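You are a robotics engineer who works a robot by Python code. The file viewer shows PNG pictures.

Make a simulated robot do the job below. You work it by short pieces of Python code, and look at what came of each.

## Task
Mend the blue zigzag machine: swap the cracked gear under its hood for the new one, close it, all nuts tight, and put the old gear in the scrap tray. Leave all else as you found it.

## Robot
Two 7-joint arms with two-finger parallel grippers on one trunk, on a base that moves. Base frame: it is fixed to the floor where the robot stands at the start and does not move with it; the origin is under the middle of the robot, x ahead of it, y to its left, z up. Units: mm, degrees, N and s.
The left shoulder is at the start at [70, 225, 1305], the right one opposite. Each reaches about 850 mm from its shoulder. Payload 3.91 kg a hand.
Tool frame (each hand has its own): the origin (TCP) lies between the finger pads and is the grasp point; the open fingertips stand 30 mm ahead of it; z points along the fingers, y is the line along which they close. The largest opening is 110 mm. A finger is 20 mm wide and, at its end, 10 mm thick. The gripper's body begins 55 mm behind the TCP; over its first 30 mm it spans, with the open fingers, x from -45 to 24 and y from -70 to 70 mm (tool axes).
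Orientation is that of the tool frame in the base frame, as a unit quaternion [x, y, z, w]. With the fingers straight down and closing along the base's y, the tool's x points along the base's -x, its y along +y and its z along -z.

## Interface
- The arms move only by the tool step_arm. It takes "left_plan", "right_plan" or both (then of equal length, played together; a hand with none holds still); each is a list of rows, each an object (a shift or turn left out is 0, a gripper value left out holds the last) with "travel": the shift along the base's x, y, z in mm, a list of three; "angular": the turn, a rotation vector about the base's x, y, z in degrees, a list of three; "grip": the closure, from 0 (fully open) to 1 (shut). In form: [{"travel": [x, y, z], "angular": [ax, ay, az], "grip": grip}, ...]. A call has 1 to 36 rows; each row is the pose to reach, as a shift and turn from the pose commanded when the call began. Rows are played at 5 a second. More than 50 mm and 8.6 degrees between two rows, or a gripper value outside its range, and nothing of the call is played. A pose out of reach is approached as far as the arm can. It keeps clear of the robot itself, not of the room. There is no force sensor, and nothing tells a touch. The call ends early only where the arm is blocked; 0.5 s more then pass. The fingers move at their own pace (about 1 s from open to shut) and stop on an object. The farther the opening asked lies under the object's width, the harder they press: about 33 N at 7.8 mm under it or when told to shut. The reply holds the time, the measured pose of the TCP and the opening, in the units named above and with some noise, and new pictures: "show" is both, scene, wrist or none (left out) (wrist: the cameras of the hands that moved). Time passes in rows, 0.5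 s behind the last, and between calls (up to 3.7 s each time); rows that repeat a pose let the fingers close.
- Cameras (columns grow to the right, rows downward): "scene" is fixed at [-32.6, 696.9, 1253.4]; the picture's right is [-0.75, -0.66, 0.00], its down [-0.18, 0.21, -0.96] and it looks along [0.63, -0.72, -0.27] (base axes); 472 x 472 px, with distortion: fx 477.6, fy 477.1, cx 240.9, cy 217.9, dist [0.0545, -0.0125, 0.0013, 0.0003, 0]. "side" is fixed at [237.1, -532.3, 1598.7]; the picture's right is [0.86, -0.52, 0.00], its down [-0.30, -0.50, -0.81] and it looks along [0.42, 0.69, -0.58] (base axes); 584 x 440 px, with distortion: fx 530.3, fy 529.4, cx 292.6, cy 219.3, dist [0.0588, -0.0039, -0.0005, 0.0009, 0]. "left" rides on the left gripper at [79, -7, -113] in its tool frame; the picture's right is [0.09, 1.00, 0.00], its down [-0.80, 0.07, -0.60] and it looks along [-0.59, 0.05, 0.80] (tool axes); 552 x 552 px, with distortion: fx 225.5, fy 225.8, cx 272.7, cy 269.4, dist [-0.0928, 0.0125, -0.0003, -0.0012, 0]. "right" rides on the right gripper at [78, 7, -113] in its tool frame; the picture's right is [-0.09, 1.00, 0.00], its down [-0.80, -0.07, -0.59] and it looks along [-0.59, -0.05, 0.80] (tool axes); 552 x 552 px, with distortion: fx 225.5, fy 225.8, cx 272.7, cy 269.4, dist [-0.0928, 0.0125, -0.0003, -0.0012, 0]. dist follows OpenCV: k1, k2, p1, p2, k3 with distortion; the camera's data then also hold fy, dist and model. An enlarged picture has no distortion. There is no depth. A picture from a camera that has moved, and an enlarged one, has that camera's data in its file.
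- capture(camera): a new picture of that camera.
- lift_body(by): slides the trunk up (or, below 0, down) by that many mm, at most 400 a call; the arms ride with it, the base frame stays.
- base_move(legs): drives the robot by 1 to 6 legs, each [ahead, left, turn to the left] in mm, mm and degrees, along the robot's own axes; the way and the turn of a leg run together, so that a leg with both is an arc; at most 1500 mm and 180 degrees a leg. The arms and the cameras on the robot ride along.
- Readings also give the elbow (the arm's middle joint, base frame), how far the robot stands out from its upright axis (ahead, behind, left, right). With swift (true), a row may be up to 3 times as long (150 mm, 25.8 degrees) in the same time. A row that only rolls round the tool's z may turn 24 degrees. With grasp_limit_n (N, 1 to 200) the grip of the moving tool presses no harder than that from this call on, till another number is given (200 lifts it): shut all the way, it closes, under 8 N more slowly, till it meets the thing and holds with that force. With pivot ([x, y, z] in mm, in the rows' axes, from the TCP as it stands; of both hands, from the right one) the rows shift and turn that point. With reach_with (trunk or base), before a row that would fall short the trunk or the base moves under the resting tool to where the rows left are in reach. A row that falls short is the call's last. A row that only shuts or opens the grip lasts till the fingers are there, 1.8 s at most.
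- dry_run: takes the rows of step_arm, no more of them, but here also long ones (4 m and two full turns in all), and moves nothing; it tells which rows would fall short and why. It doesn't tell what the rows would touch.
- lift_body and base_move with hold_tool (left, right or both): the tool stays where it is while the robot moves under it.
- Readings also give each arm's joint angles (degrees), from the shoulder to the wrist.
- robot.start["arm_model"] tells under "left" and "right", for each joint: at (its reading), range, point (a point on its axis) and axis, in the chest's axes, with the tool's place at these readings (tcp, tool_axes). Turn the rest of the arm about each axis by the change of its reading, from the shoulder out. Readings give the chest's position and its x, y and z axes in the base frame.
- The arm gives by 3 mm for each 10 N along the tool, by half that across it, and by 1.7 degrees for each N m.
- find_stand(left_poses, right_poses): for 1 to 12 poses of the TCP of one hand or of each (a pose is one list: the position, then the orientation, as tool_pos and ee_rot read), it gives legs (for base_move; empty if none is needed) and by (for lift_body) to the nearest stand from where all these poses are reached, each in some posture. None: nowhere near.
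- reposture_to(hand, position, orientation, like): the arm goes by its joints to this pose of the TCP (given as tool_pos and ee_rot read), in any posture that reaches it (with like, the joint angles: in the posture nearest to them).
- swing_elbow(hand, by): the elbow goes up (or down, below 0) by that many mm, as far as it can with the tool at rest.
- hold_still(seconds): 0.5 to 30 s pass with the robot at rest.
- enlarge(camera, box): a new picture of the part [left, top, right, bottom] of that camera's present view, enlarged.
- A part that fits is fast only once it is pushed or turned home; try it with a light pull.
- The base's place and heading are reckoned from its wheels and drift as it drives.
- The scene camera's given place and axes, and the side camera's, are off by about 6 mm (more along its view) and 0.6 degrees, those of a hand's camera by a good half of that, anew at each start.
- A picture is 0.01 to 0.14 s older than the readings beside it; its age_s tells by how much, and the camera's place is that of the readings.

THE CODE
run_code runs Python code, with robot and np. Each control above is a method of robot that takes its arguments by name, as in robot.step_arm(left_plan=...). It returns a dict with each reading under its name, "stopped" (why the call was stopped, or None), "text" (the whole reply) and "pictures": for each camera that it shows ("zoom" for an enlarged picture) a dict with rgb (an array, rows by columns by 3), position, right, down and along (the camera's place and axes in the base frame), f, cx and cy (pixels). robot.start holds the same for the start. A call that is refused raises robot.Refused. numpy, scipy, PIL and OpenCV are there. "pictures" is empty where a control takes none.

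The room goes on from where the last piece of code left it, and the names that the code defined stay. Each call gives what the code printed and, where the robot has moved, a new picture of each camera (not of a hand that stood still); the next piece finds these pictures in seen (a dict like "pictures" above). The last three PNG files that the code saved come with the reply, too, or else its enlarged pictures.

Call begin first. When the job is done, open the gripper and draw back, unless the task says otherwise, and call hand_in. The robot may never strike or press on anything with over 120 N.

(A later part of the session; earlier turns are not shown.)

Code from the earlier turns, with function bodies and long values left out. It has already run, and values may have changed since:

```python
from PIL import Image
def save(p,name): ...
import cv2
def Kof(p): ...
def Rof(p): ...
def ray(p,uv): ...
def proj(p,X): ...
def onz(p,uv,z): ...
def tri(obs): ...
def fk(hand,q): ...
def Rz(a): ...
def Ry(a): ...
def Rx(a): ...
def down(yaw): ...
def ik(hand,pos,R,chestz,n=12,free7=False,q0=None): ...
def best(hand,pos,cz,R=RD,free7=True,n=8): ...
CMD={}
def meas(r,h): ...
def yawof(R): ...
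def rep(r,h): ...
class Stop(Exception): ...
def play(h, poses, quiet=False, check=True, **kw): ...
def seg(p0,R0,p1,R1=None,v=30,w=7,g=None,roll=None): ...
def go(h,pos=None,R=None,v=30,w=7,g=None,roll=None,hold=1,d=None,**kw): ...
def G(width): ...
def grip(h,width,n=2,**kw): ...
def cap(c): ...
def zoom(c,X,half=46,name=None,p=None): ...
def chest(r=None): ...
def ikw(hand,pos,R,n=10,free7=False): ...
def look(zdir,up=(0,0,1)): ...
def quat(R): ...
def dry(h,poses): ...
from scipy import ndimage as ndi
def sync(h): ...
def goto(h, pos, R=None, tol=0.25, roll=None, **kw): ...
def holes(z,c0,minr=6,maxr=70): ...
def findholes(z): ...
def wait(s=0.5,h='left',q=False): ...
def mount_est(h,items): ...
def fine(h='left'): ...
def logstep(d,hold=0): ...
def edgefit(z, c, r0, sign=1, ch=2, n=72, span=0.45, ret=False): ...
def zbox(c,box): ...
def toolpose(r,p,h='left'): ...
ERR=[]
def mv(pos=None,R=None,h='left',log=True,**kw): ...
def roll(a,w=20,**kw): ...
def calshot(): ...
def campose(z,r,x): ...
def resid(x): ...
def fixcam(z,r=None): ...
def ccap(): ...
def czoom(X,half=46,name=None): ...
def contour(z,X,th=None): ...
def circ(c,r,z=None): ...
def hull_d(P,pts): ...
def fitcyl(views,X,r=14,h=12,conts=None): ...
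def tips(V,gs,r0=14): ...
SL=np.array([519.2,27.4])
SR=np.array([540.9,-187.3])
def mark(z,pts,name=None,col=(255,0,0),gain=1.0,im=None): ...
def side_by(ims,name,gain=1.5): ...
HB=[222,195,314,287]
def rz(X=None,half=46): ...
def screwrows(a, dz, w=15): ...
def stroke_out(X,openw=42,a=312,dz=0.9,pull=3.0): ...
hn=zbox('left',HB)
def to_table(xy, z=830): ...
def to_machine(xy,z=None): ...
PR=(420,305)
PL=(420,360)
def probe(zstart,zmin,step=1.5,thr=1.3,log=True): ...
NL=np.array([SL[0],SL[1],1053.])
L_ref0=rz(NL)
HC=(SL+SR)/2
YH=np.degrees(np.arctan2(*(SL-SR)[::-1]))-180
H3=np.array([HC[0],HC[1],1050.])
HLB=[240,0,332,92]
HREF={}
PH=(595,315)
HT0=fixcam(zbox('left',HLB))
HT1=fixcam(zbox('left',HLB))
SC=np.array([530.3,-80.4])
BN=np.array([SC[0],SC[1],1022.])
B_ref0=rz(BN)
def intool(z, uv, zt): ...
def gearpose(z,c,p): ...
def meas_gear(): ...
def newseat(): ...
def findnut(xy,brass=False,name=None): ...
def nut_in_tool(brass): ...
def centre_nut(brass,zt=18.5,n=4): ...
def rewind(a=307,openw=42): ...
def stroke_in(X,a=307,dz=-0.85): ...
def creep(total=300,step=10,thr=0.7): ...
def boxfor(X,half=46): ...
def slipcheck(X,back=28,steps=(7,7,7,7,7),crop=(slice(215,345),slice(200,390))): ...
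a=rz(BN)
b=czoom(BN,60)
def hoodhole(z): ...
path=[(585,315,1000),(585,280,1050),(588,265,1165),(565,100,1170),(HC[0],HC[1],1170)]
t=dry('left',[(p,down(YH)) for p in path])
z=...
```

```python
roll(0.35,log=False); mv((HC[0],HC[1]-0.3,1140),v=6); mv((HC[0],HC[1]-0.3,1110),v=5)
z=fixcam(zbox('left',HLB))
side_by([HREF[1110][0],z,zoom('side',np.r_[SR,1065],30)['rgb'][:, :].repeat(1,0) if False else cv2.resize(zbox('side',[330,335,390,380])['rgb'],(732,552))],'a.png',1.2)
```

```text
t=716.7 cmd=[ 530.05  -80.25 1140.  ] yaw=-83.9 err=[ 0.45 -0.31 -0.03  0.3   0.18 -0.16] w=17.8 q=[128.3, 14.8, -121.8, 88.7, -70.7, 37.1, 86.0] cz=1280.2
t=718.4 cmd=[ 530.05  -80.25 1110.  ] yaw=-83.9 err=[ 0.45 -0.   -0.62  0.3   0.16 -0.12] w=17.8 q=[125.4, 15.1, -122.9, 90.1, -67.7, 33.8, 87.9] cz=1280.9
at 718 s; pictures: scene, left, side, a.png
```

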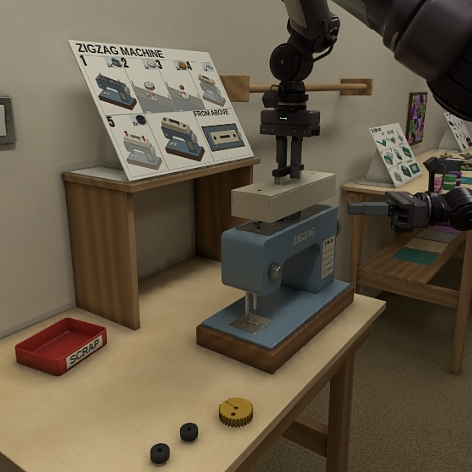

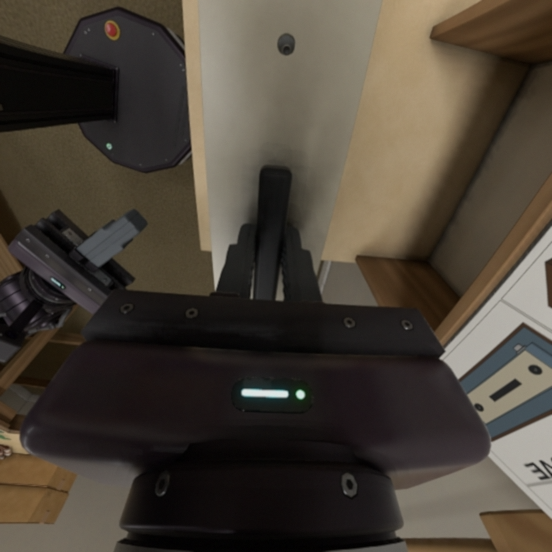

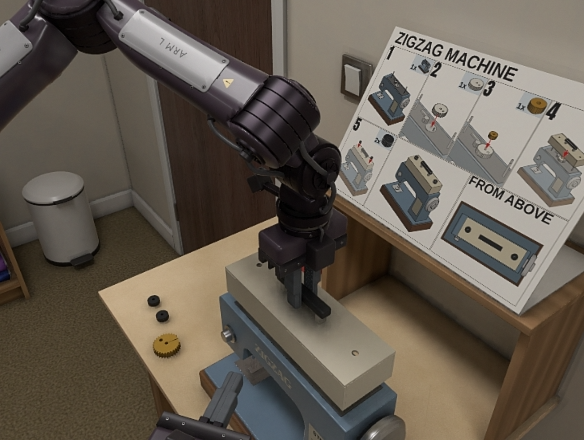

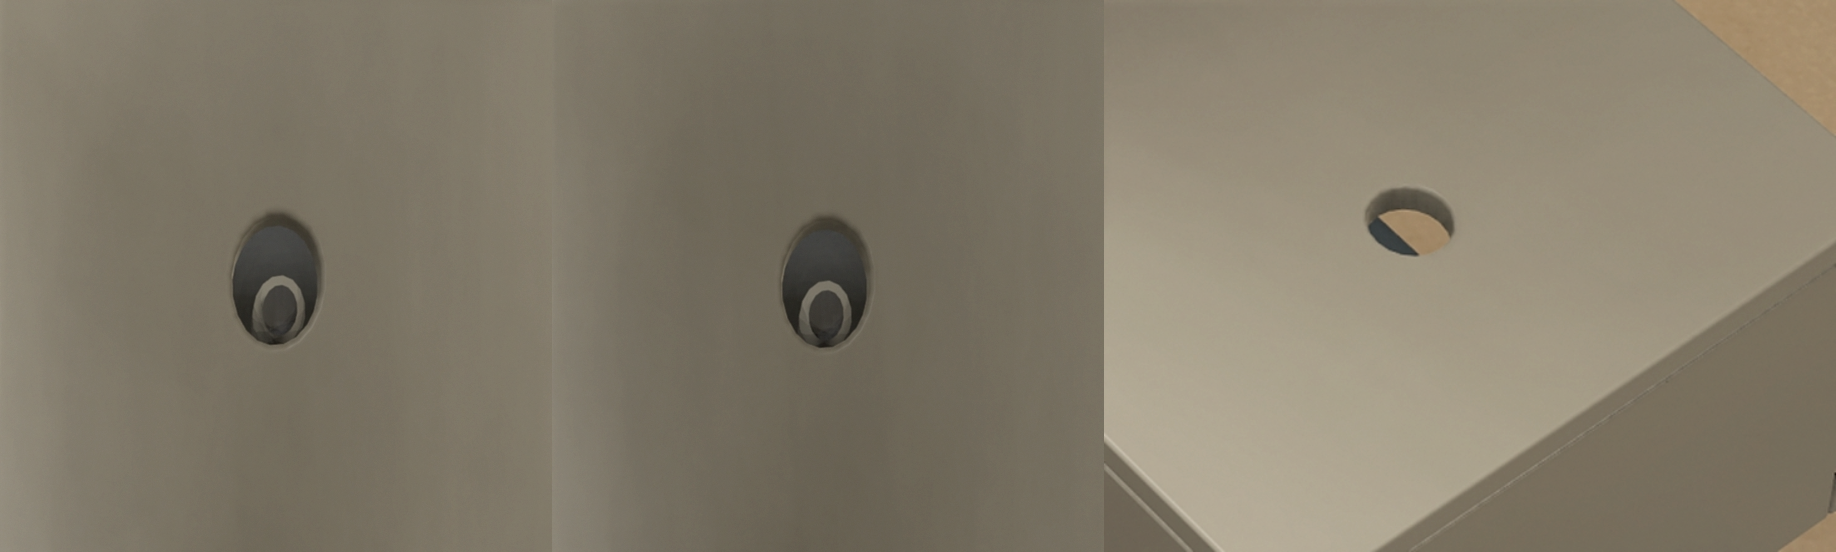

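```python
zc=probe(1104,1078,step=2,thr=1.8); print('contact',zc)
side_by([rz(H3,150),fixcam(zbox('left',HLB)),cv2.resize(zbox('side',[330,340,390,385])['rgb'],(732,552))],'a.png',1.2)
```

```text
t=719.4 cmd=[ 530.05  -80.25 1104.  ] yaw=-83.9 err=[-0.23 -0.71 -0.5   0.14  0.08 -0.06] w=17.8 q=[124.7, 15.2, -122.9, 90.4, -67.3, 33.1, 88.2] cz=1280.9
t=720.2 cmd=[ 530.05  -80.25 1102.  ] yaw=-83.9 err=[-0.78 -0.24  0.26  0.31  0.23 -0.14] w=17.8 q=[124.6, 15.2, -122.9, 90.4, -67.2, 32.9, 88.3] cz=1280.9
t=720.7 cmd=[ 530.05  -80.25 1100.  ] yaw=-83.9 err=[ 1.26 -0.23 -0.57  0.22  0.11 -0.18] w=17.8 q=[124.3, 15.1, -123.0, 90.2, -67.1, 32.7, 88.2] cz=1280.9
t=721.3 cmd=[ 530.05  -80.25 1098.  ] yaw=-83.9 err=[ 0.27 -1.16  0.06  0.23  0.21 -0.1 ] w=17.8 q=[124.0, 15.1, -123.0, 90.3, -67.0, 32.5, 88.4] cz=1280.9
t=721.8 cmd=[ 530.05  -80.25 1096.  ] yaw=-83.9 err=[-0.27 -0.05  0.08  0.35  0.22 -0.14] w=17.8 q=[123.8, 15.2, -123.0, 90.4, -66.8, 32.2, 88.4] cz=1280.9
t=722.4 cmd=[ 530.05  -80.25 1094.  ] yaw=-83.9 err=[-0.46 -1.11  0.19  0.19  0.21 -0.15] w=17.8 q=[123.5, 15.1, -123.0, 90.3, -66.7, 32.0, 88.6] cz=1280.9
t=723.0 cmd=[ 530.05  -80.25 1092.  ] yaw=-83.9 err=[-0.3   0.27  0.31  0.32  0.19 -0.08] w=17.8 q=[123.4, 15.2, -123.1, 90.5, -66.6, 31.8, 88.6] cz=1280.9
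t=723.7 cmd=[ 530.05  -80.25 1090.  ] yaw=-83.9 err=[-0.32 -0.02  0.64  0.13  0.18 -0.12] w=17.8 q=[123.1, 15.3, -123.1, 90.5, -66.5, 31.5, 88.6] cz=1280.9
t=724.2 cmd=[ 530.05  -80.25 1088.  ] yaw=-83.9 err=[ 0.25 -0.09 -0.36  0.21  0.13 -0.08] w=17.8 q=[122.9, 15.3, -123.2, 90.4, -66.4, 31.3, 88.6] cz=1280.9
t=724.7 cmd=[ 530.05  -80.25 1086.  ] yaw=-83.9 err=[-0.65  0.72 -0.4   0.28  0.11 -0.2 ] w=17.8 q=[122.6, 15.3, -123.2, 90.7, -66.2, 31.0, 88.8] cz=1280.9
t=725.2 cmd=[ 530.05  -80.25 1084.  ] yaw=-83.9 err=[ 1.39  0.72  0.52  0.32  0.07 -0.12] w=17.8 q=[122.5, 15.3, -123.3, 90.5, -66.1, 30.9, 88.7] cz=1280.9
t=725.8 cmd=[ 530.05  -80.25 1082.  ] yaw=-83.9 err=[ 0.43 -0.43  1.74  0.07  0.11 -0.16] w=17.8 q=[122.2, 15.3, -123.2, 90.4, -65.9, 30.6, 88.8] cz=1281.0
t=726.3 cmd=[ 530.05  -80.25 1080.  ] yaw=-83.9 err=[ 0.22 -0.35  3.7   0.05  0.07 -0.15] w=17.8 q=[122.2, 15.3, -123.2, 90.4, -65.9, 30.6, 88.7] cz=1279.9
contact 1083.703241455072
at 726 s; pictures: scene, left, side, a.png
```

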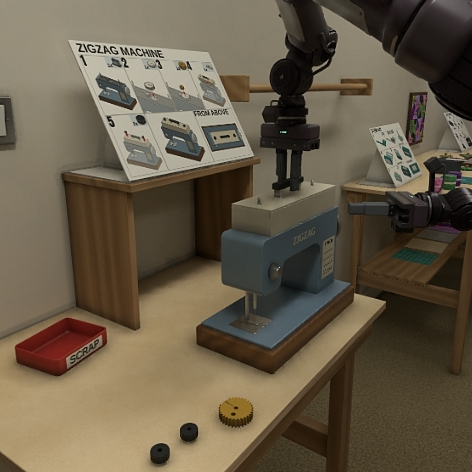

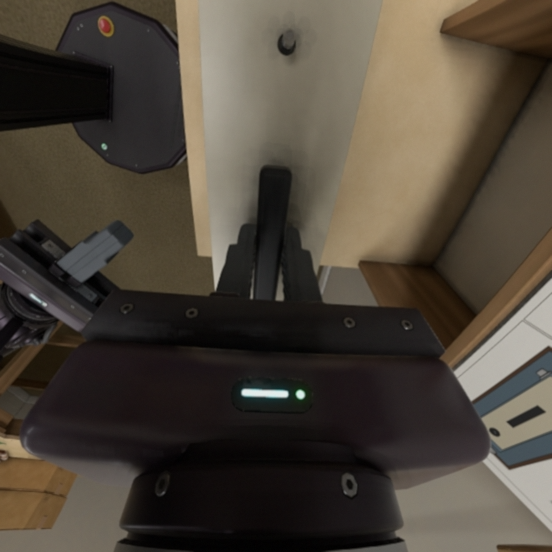

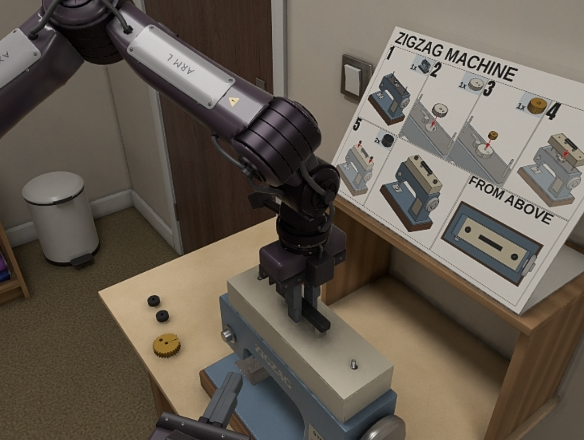

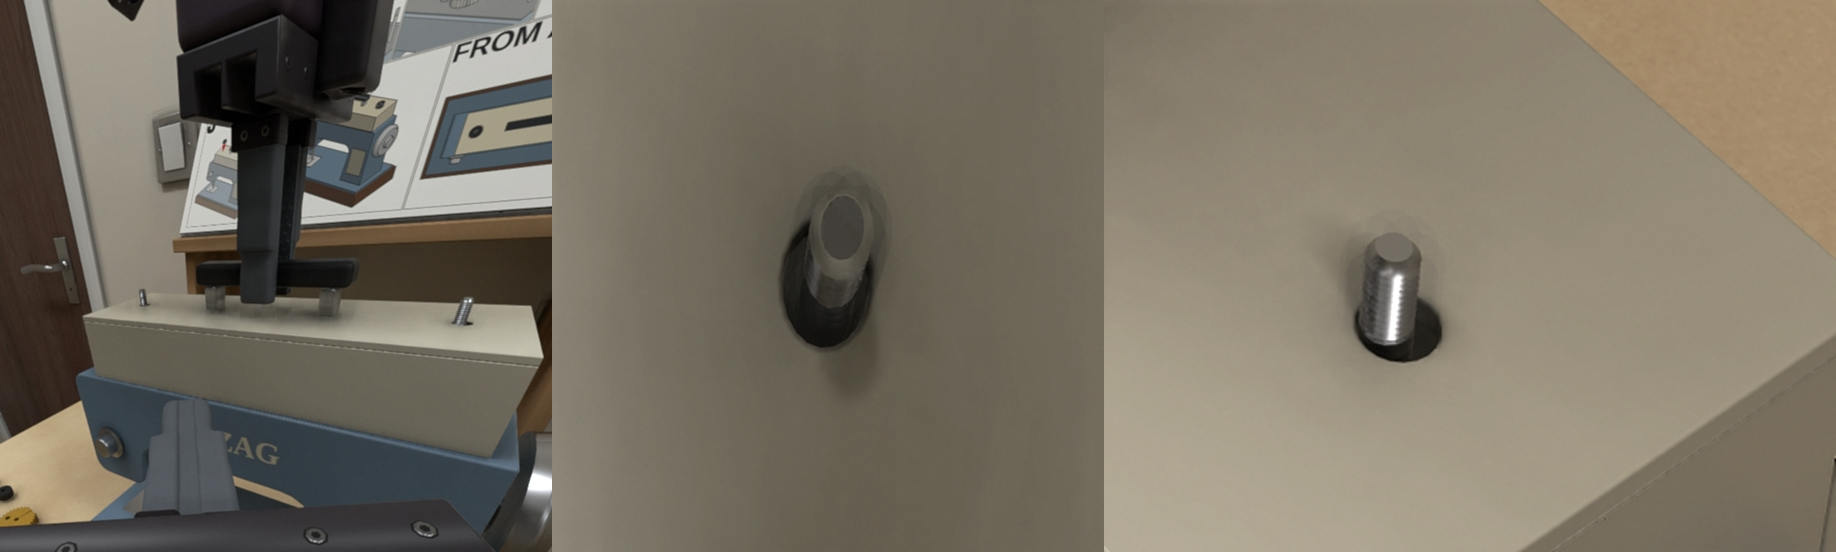

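```python
mv((HC[0],HC[1]-0.3,1086),v=3,log=False); mv((HC[0],HC[1]+0.8,1086),down(YH-0.05),log=False); mv((HC[0],HC[1]+0.8,1082.3),v=2)
mv(g=G(44),hold=3); a=fixcam(zbox('left',HLB)); b=zbox('side',[330,340,390,385])
mv((HC[0],HC[1],1135),v=10); roll(-10-yawof(CMD['left'][1]))
side_by([a,cv2.resize(b['rgb'],(732,552)),rz(H3,150)],'a.png',1.2)
to_table(PL,825)
xy,im=findnut(PL); Image.fromarray(im).save('b.png')
```

```text
t=728.8 cmd=[ 530.05  -79.15 1082.3 ] yaw=-84.3 err=[ 0.18 -0.49  1.03  0.1  -0.01 -0.07] w=17.8 q=[122.9, 15.2, -124.1, 91.0, -65.0, 31.0, 88.9] cz=1281.9
t=730.4 cmd=[ 530.05  -79.15 1082.3 ] yaw=-84.3 err=[-0.02 -0.55  0.34  0.09  0.02 -0.03] w=43.6 q=[122.8, 15.3, -124.1, 91.0, -65.0, 31.0, 88.9] cz=1281.8
t=732.1 cmd=[ 530.05  -79.95 1135.  ] yaw=-84.3 err=[-0.71 -0.93  0.44  0.21  0.11 -0.03] w=43.6 q=[127.8, 15.0, -122.0, 89.2, -69.9, 36.5, 86.2] cz=1281.8
t=733.4 cmd=[ 530.05  -79.95 1135.  ] yaw=-10.0 err=[ 0.22 -0.12  0.15  0.14  0.43  0.01] w=43.6 q=[125.4, 15.8, -118.5, 87.7, -74.1, 34.7, 158.4] cz=1279.2
t=741.3 cmd=[420. 360. 825.] yaw=-10.0 err=[ 0.64 -0.01 -1.53  0.11  0.04 -0.29] w=43.6 q=[98.9, 84.6, -138.9, 96.9, -50.0, -3.9, 100.6] cz=1282.3
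nut [420.01 359.7   12.12] 4.513018664411851
at 741 s; pictures: scene, right, left, side, a.png, b.png
```

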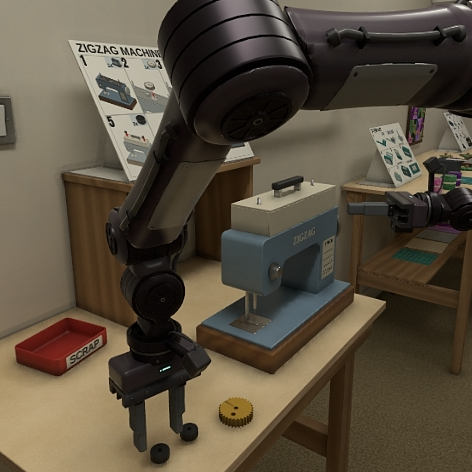

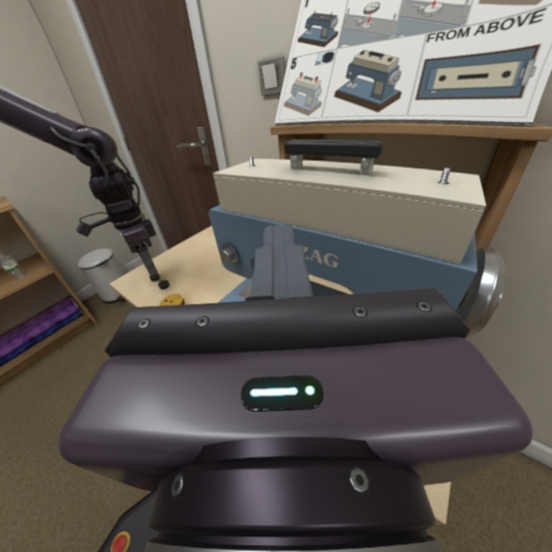

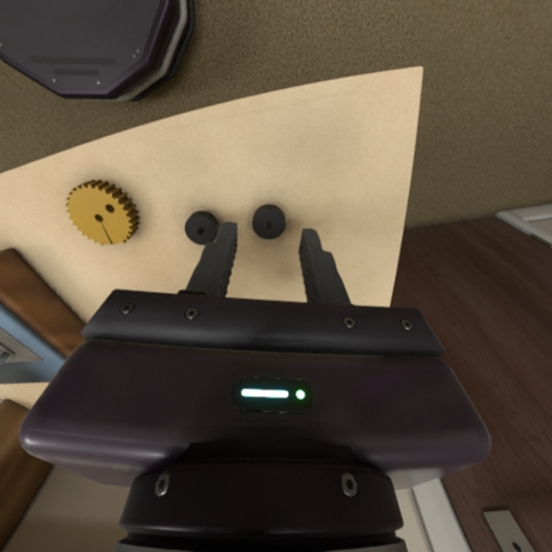

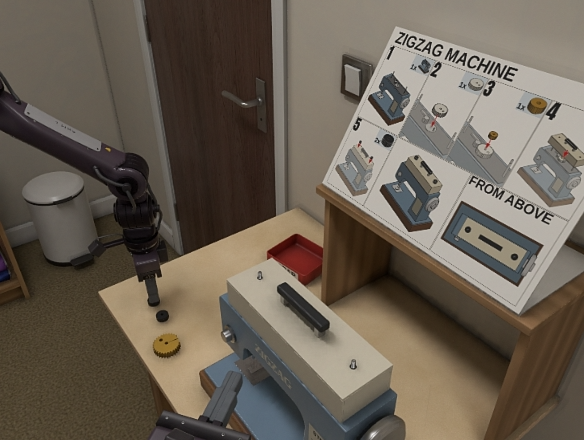

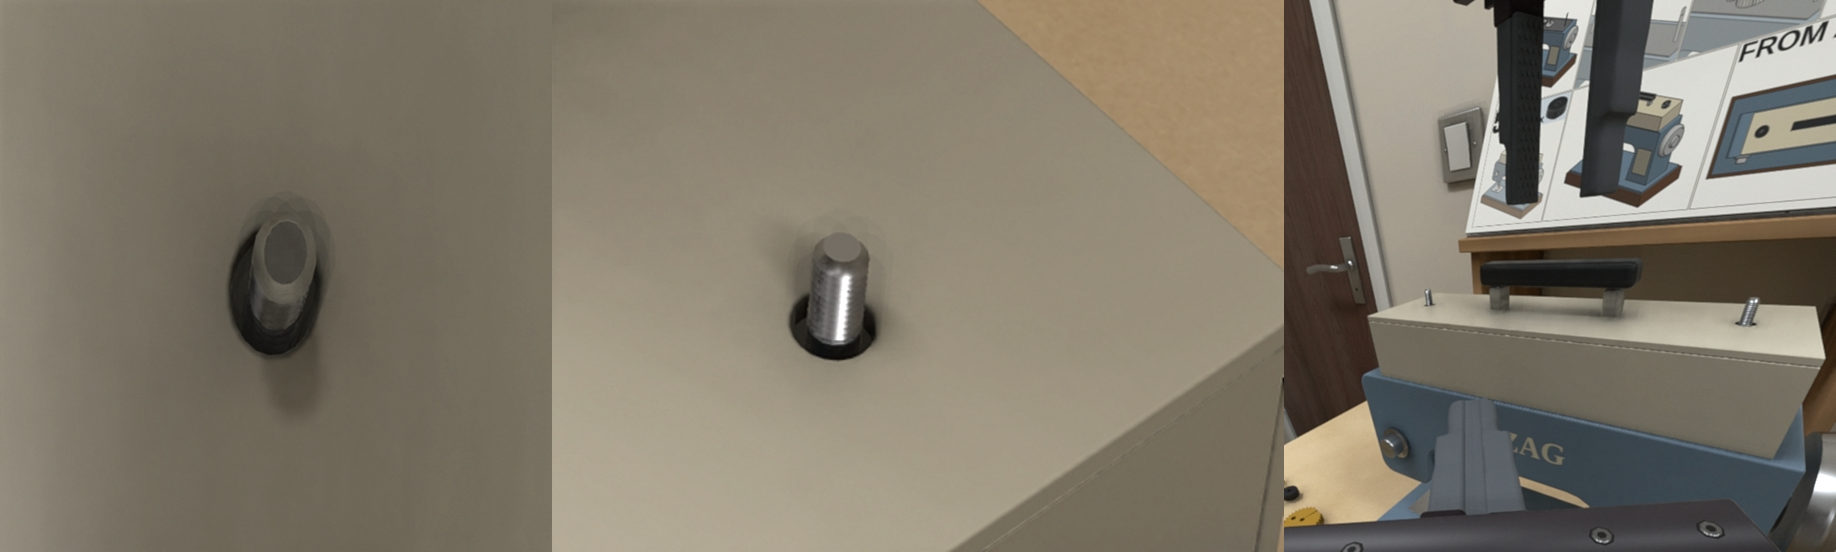

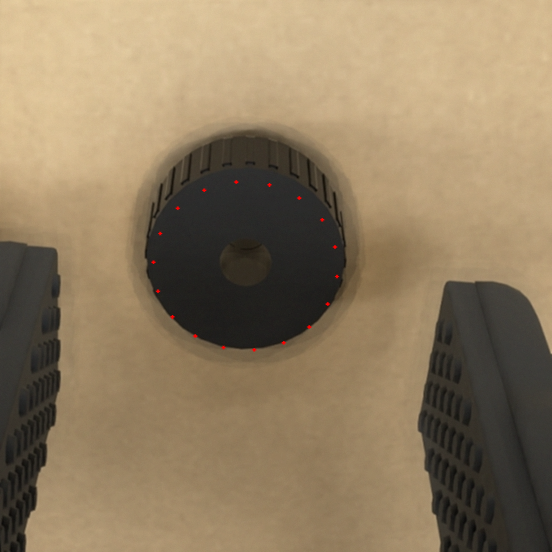

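```python
def nut_in_tool(brass):
    z=zbox('left',HB)
    if brass: return z,edgefit(z,(283,305),27,ch=0)
    b=ndi.gaussian_filter(z['rgb'][:,:,0].astype(float),1.0)
    g=np.gradient(b[:,275:290].mean(1)); vb=370+np.argmax(g[370:440])
    row=b[vb-103:vb-93].mean(0); gx=np.gradient(row)
    ul=135+np.argmin(gx[135:195]); ur=368+np.argmax(gx[368:430])
    return z,(np.array([(ul+ur)/2,vb-93.]),(ul,ur,vb),0)
mv((419.5,359.9,793.4),g=G(42),v=8)
z,e=nut_in_tool(False); print(e); side_by([z],'a.png',1.6)
```

```text
t=742.6 cmd=[419.5 359.9 793.4] yaw=-10.0 err=[ 0.71  0.14 -1.45  0.05  0.28 -0.15] w=41.7 q=[92.7, 79.4, -140.1, 93.2, -42.7, -2.0, 102.7] cz=1282.3
(array([283., 315.]), (np.int64(167), np.int64(399), np.int64(408)), 0)
at 743 s; pictures: scene, right, left, side, a.png
```

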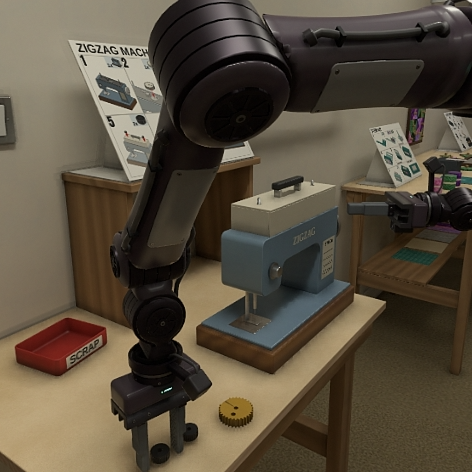

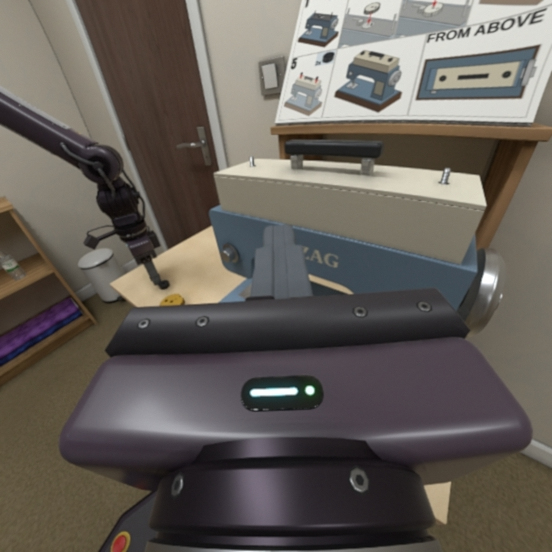

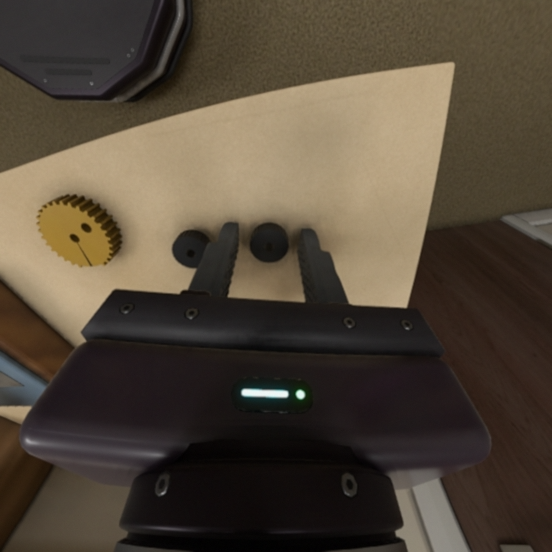

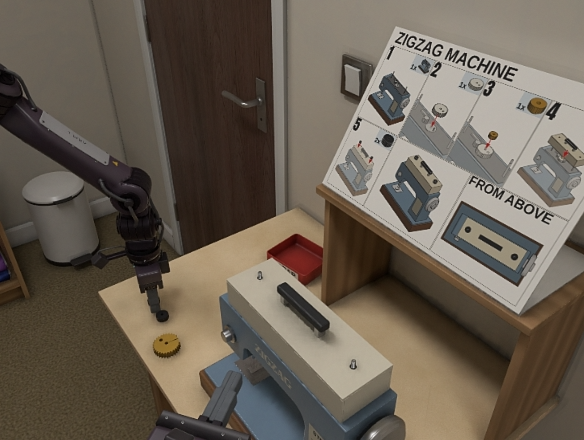

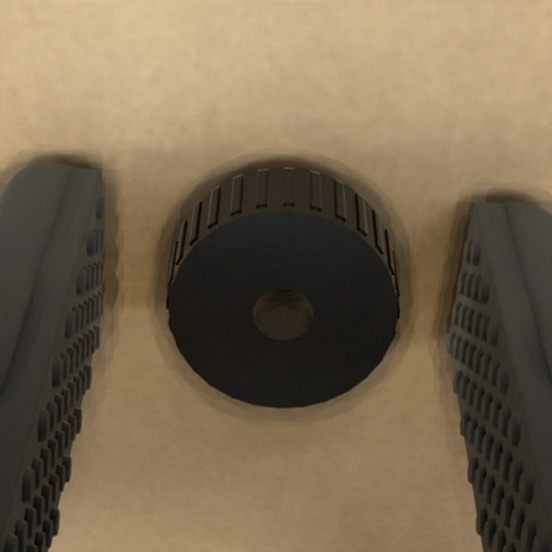

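```python
mv(g=1.0,hold=3); mv(d=(0,0,25),v=6)
to_machine(SL,1120); mv((SL[0]-0.3,SL[1],1103),v=6)
z=zbox('left',HB)
side_by([hn,z,rz(NL)],'a.png',1.5)
```

```text
t=744.0 cmd=[419.5 359.9 793.4] yaw=-10.0 err=[ 0.57  0.32 -1.38  0.44  0.01 -0.14] w=23.1 q=[92.7, 79.6, -140.1, 93.3, -42.5, -2.4, 102.7] cz=1282.2
t=745.5 cmd=[419.5 359.9 818.4] yaw=-10.0 err=[-0.58  0.26  0.43  0.27  0.01 -0.2 ] w=23.1 q=[96.7, 84.3, -137.7, 96.6, -49.1, -4.1, 100.7] cz=1282.2
t=752.6 cmd=[ 519.2   27.4 1120. ] yaw=-10.0 err=[ 0.19  0.   -1.38  0.17  0.1  -0.07] w=23.1 q=[129.6, 34.0, -123.9, 103.0, -73.6, 28.8, 153.5] cz=1281.6
t=753.6 cmd=[ 518.9   27.4 1103. ] yaw=-10.0 err=[-0.09 -0.53 -0.67  0.33  0.08 -0.13] w=23.1 q=[127.6, 34.2, -124.2, 103.3, -72.4, 26.8, 154.0] cz=1281.6
at 754 s; pictures: scene, right, left, side, a.png
```

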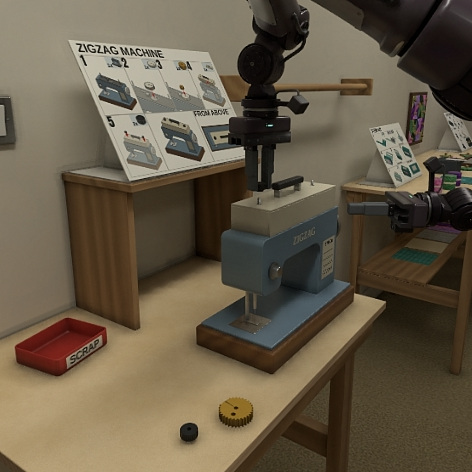

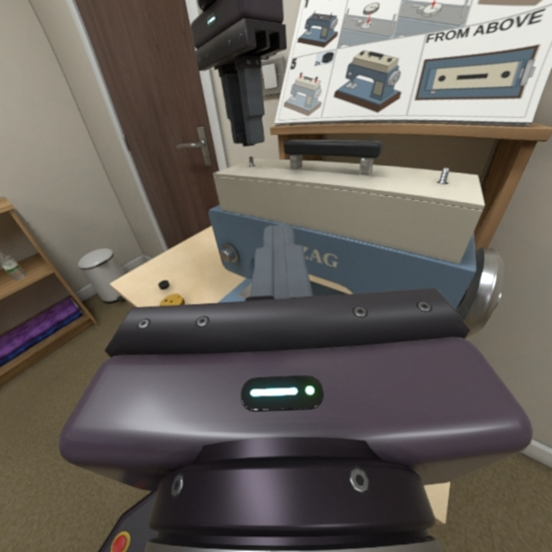

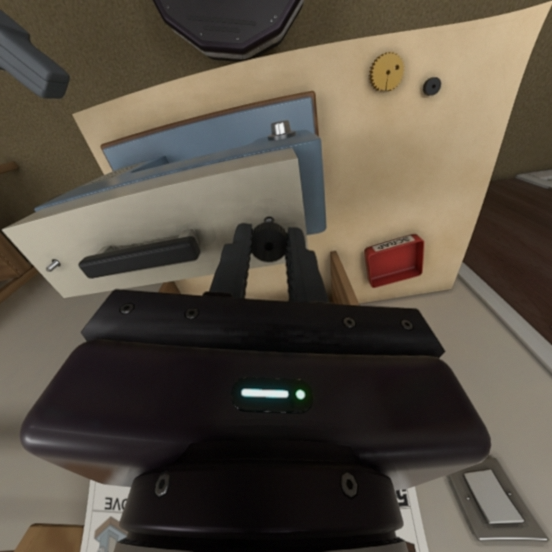

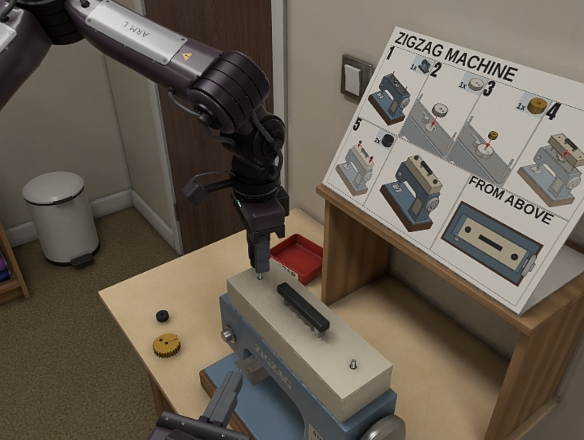

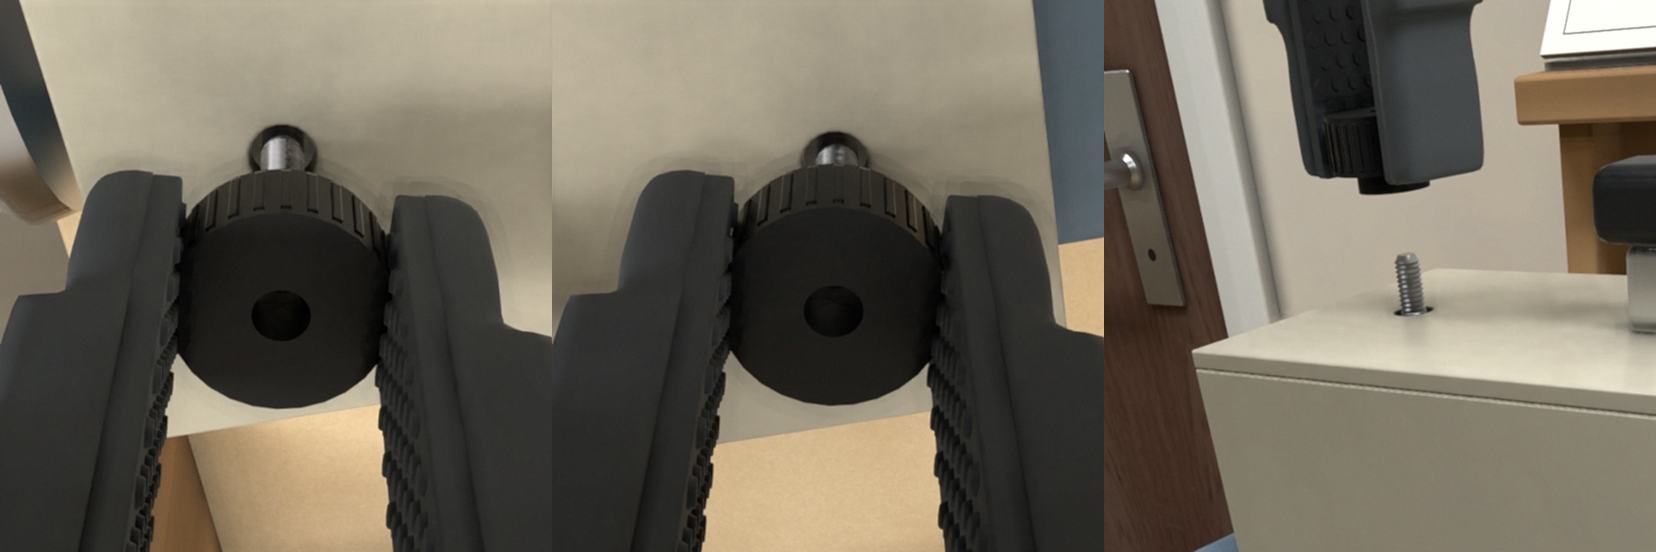

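```python
mv((SL[0]+0.3,SL[1],1095),v=4,log=False)
zc=probe(1093,1076,step=1.5,thr=1.5); print('contact',zc); a=rz(NL)
if zc and zc<1083.5:
    mv((SL[0],SL[1],zc-1.5),log=False)
    play('left',screwrows(-312,-0.9),quiet=True); mv(hold=0); b=rz(NL)
    mv(d=(0,0,4.5),hold=3); c=rz(NL); print('pull err',ERR[-1][2])
    mv(d=(0,0,-3.3))
    side_by([L_ref0,b,c],'a.png',1.5)
else: side_by([a,zbox('left',HB)],'a.png',1.5)
```

```text
t=755.4 cmd=[ 519.5   27.4 1093. ] yaw=-10.0 err=[ 0.62  0.38 -0.28  0.27  0.03  0.04] w=23.1 q=[126.4, 34.3, -124.5, 103.2, -71.5, 25.6, 154.1] cz=1281.6
t=755.9 cmd=[ 519.5   27.4 1091.5] yaw=-10.0 err=[ 0.07  0.62 -0.45  0.17  0.06 -0.19] w=23.1 q=[126.3, 34.3, -124.5, 103.2, -71.5, 25.5, 154.2] cz=1281.6
t=756.4 cmd=[ 519.5   27.4 1090. ] yaw=-10.0 err=[-0.36 -0.81  0.09  0.17  0.14 -0.15] w=23.1 q=[126.0, 34.3, -124.5, 103.3, -71.3, 25.3, 154.3] cz=1281.6
t=756.9 cmd=[ 519.5   27.4 1088.5] yaw=-10.0 err=[ 0.38 -0.13  0.24  0.23  0.   -0.12] w=23.1 q=[125.9, 34.3, -124.5, 103.4, -71.2, 25.1, 154.4] cz=1281.6
t=757.4 cmd=[ 519.5   27.4 1087. ] yaw=-10.0 err=[-0.51 -0.52 -0.12  0.22  0.09 -0.18] w=23.1 q=[125.7, 34.3, -124.5, 103.4, -71.1, 24.9, 154.4] cz=1281.6
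t=758.1 cmd=[ 519.5   27.4 1085.5] yaw=-10.0 err=[ 0.03 -0.72  0.26  0.32  0.1  -0.17] w=23.1 q=[125.5, 34.2, -124.5, 103.3, -71.0, 24.8, 154.5] cz=1281.6
t=758.6 cmd=[ 519.5   27.4 1084. ] yaw=-10.0 err=[-1.33 -1.07  1.06  0.21  0.12 -0.09] w=23.1 q=[125.4, 34.3, -124.5, 103.4, -71.0, 24.7, 154.5] cz=1281.7
t=759.1 cmd=[ 519.5   27.4 1082.5] yaw=-10.0 err=[ 1.37  0.5   0.92  0.18  0.02 -0.03] w=23.1 q=[125.2, 34.3, -124.6, 103.4, -70.8, 24.5, 154.6] cz=1281.6
t=759.7 cmd=[ 519.5   27.4 1081. ] yaw=-10.0 err=[-0.1   0.19  1.68  0.22  0.24 -0.09] w=23.1 q=[125.0, 34.2, -124.7, 103.2, -70.7, 24.4, 154.5] cz=1281.6
contact 1082.675707826687
t=765.6 cmd=[ 519.2    27.4  1080.28] yaw=38.0 err=[ 1.13 -0.3  -0.2   0.17  0.22 -0.42] w=23.1 q=[129.4, 31.7, -131.0, 104.3, -64.8, 27.3, -155.6] cz=1281.4
t=766.5 cmd=[ 519.2    27.4  1084.78] yaw=38.0 err=[-0.08  0.43 -4.06  0.17  0.24 -0.33] w=23.1 q=[129.5, 31.8, -130.9, 104.4, -64.9, 27.4, -155.4] cz=1281.8
pull err -4.064419945528471
t=767.2 cmd=[ 519.2    27.4  1081.48] yaw=38.0 err=[-0.08  0.4  -0.78  0.2   0.2  -0.24] w=23.1 q=[129.3, 31.6, -130.9, 104.2, -65.0, 27.4, -155.4] cz=1281.5
at 767 s; pictures: scene, right, left, side, a.png
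```

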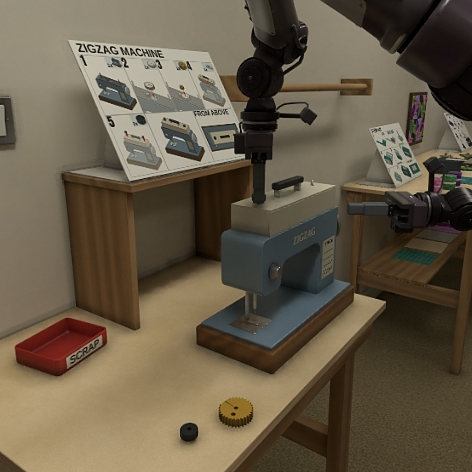

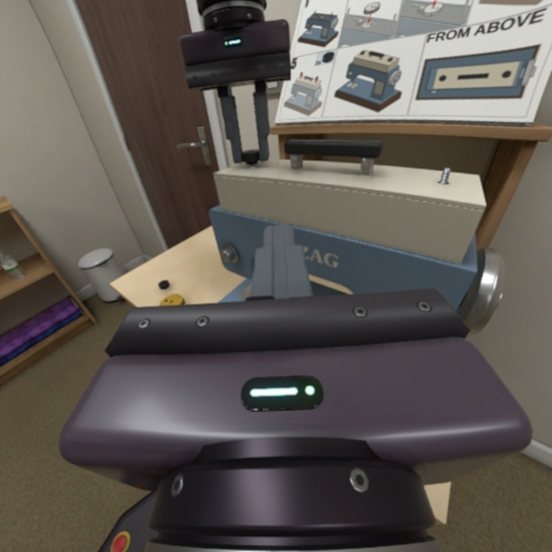

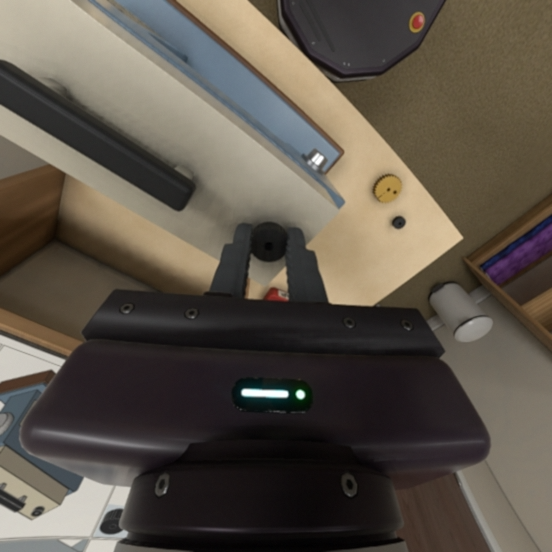

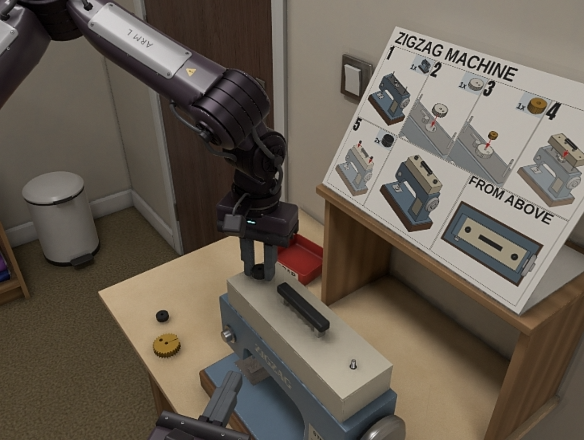

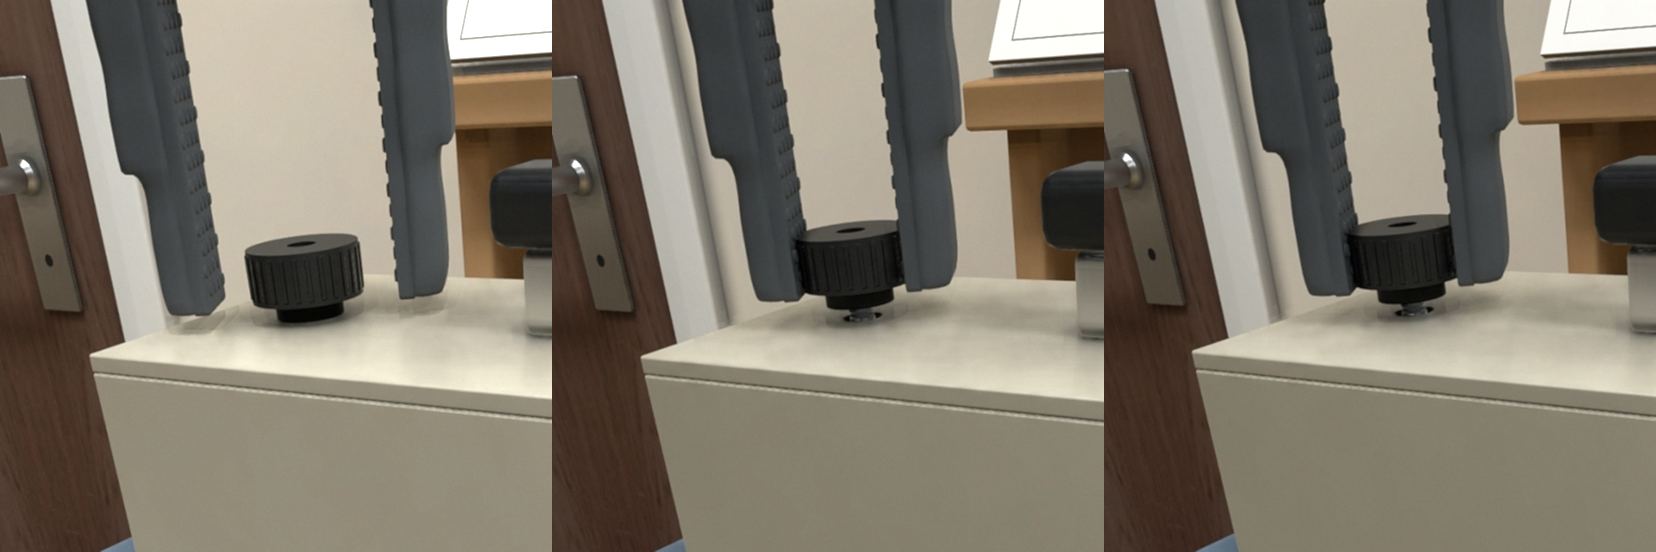

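```python
mv((SL[0],SL[1],1080.8),log=False)
ims=[stroke_in(NL,312) for k in range(3)]
rewind(312); mv(d=(0,0,-0.4),log=False); creep(300,10,2.0)
rewind(120); creep(120,10,2.0)
im=slipcheck(NL,35,crop=(slice(215,345),slice(210,400))); side_by([im],'a.png',2.6)
mv(g=G(44),hold=2); side_by([L_ref0,rz(NL)],'b.png',1.5)
```

```text
t=779.5 cmd=[ 519.2    27.4  1079.95] yaw=38.0 err=[-1.13 -0.42  0.29 -0.06  0.27 -0.29] w=23.1 q=[129.1, 32.1, -130.9, 104.4, -64.7, 27.1, -155.5] cz=1281.8
t=790.8 cmd=[ 519.2   27.4 1079.1] yaw=38.0 err=[ 0.27  0.36  1.    0.01  0.31 -0.36] w=23.2 q=[129.7, 31.5, -131.6, 104.3, -64.2, 27.6, -155.3] cz=1280.1
t=802.5 cmd=[ 519.2    27.4  1078.25] yaw=38.0 err=[ 0.14 -0.12  0.29 -0.05  0.37 -0.21] w=23.2 q=[130.0, 31.3, -132.3, 104.5, -63.4, 27.8, -155.0] cz=1279.9
10:-0.15 20:-0.45 30:0.21 40:-0.05 50:-0.25 60:0.11 70:0.01 80:0.03 90:0.08 100:-0.07 110:-0.11 120:-0.13 130:-0.15 140:-0.27 150:-0.15 160:-0.16 170:-0.07 180:-0.11 190:0.19 200:0.12 210:0.31 220:0.13 230:0.43 240:0.36 250:0.25 260:0.13 270:0.34 280:0.57 290:0.43 300:0.69 w 23.2
10:0.15 20:0.09 30:0.45 40:0.63 50:0.99 60:0.96 70:1.1 80:0.67 90:0.44 100:0.06 110:-0.06 120:0.7 w 23.4
lag [np.float64(0.18), np.float64(0.56), np.float64(-0.06), np.float64(0.07), np.float64(0.16)]
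t=854.9 cmd=[ 519.2    27.4  1077.85] yaw=50.0 err=[ 0.49  0.14  0.97  0.14  0.26 -0.08] w=44.2 q=[127.1, 32.9, -128.3, 103.8, -67.1, 25.8, -144.2] cz=1281.7
at 855 s; pictures: scene, right, left, side, a.png, b.png
```

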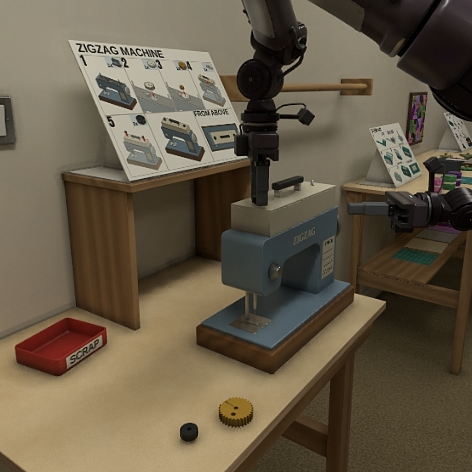

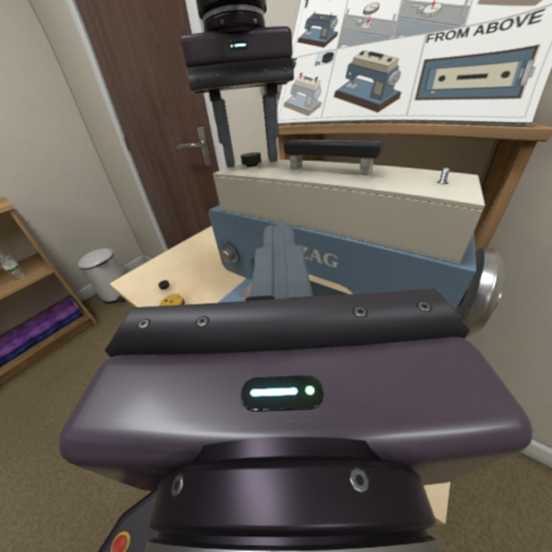

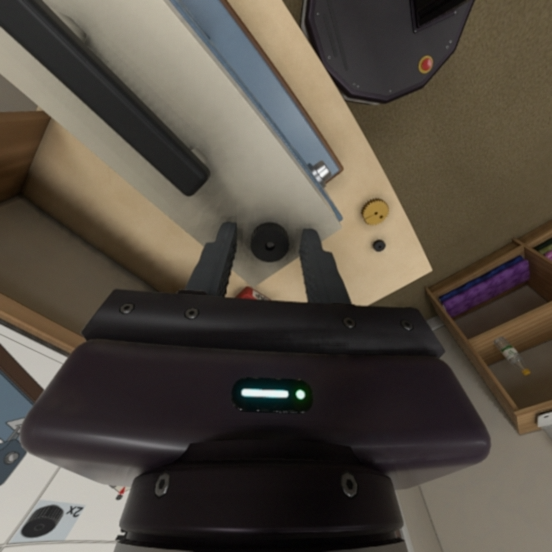

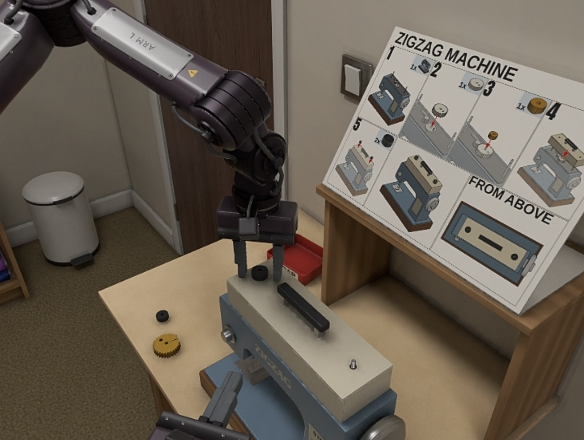

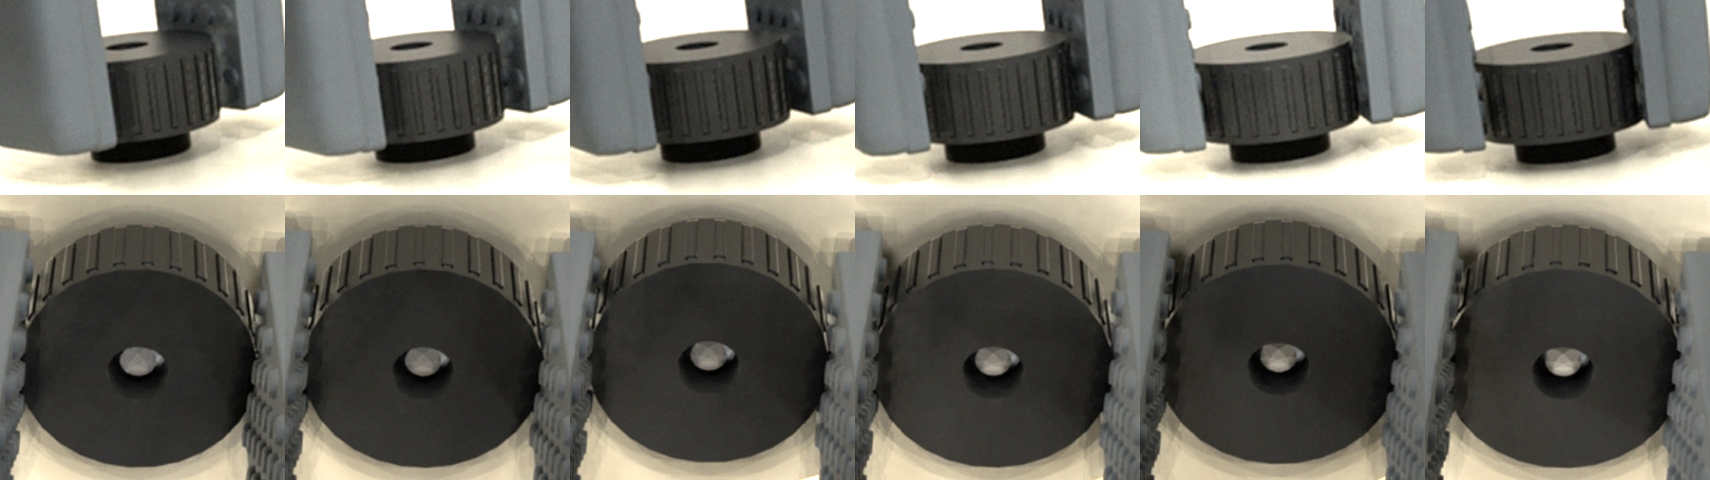

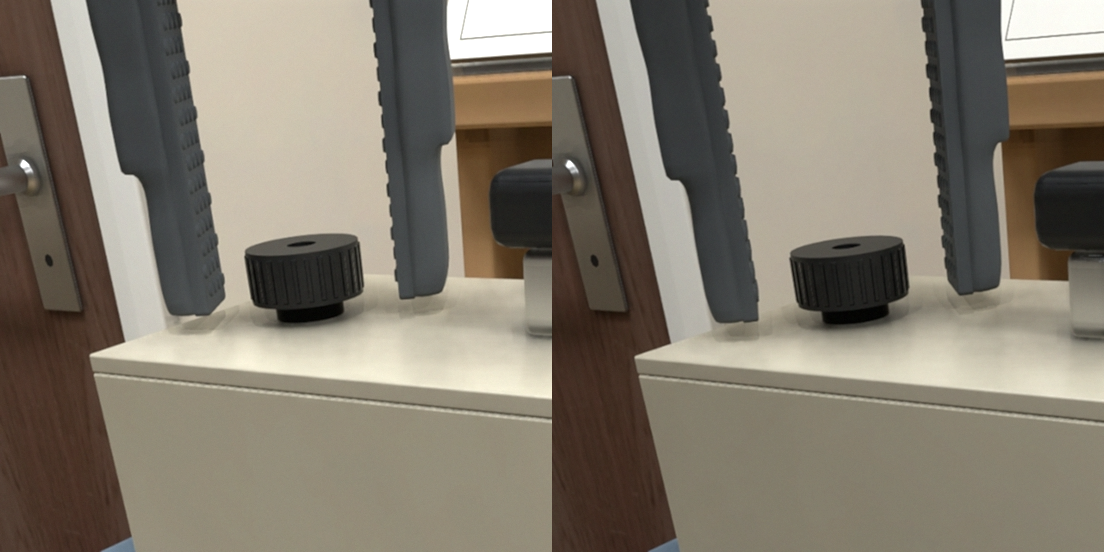

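```python
mv((SL[0],SL[1],1125),v=10); roll(300)
mv((390,-320,1030),look((0.72,0.69,0)),h='right')
to_table(PR,825); mv(g=G(42),log=False)
xy,im=findnut(PR)
if np.linalg.norm(xy-PR)<3:
    mv((419.5,305.3,793.4),v=8)
z,e=nut_in_tool(False); print(e); side_by([im,z],'a.png',1.3)
```

```text
t=856.4 cmd=[ 519.2   27.4 1125. ] yaw=50.0 err=[-0.64 -0.8   1.48  0.05  0.25 -0.1 ] w=44.2 q=[132.1, 32.7, -126.4, 102.7, -71.8, 31.2, -146.2] cz=1281.6
t=860.2 cmd=[ 519.2   27.4 1125. ] yaw=-10.0 err=[-0.26 -0.54  0.95  0.18  0.2  -0.22] w=44.2 q=[129.4, 34.1, -122.8, 102.2, -75.0, 29.1, 152.6] cz=1282.4
right t=862.9 pos=[ 390.8 -319.9 1028.2] dpos=[ 0.8  0.1 -1.8] yaw=3.5 drot=[ 0.02 -0.26  0.17] w=0.2 q=[-35.9, 61.4, 0.7, 121.0, -5.8, 30.4, -137.1] cz=1282.0 
t=870.7 cmd=[420. 305. 825.] yaw=-10.0 err=[-1.78  0.07 -0.92  0.1   0.17 -0.25] w=44.2 q=[96.8, 80.3, -137.3, 103.2, -50.1, -7.6, 109.7] cz=1279.5
nut [420.48 305.37  12.51] 1.8909976094352692
t=873.5 cmd=[419.5 305.3 793.4] yaw=-10.0 err=[-0.43 -0.36 -1.13  0.21  0.31 -0.3 ] w=42.2 q=[90.8, 75.5, -137.8, 99.0, -43.5, -6.5, 110.7] cz=1279.5
(array([286.5, 324. ]), (np.int64(171), np.int64(402), np.int64(417)), 0)
at 874 s; pictures: scene, right, left, side, a.png
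```

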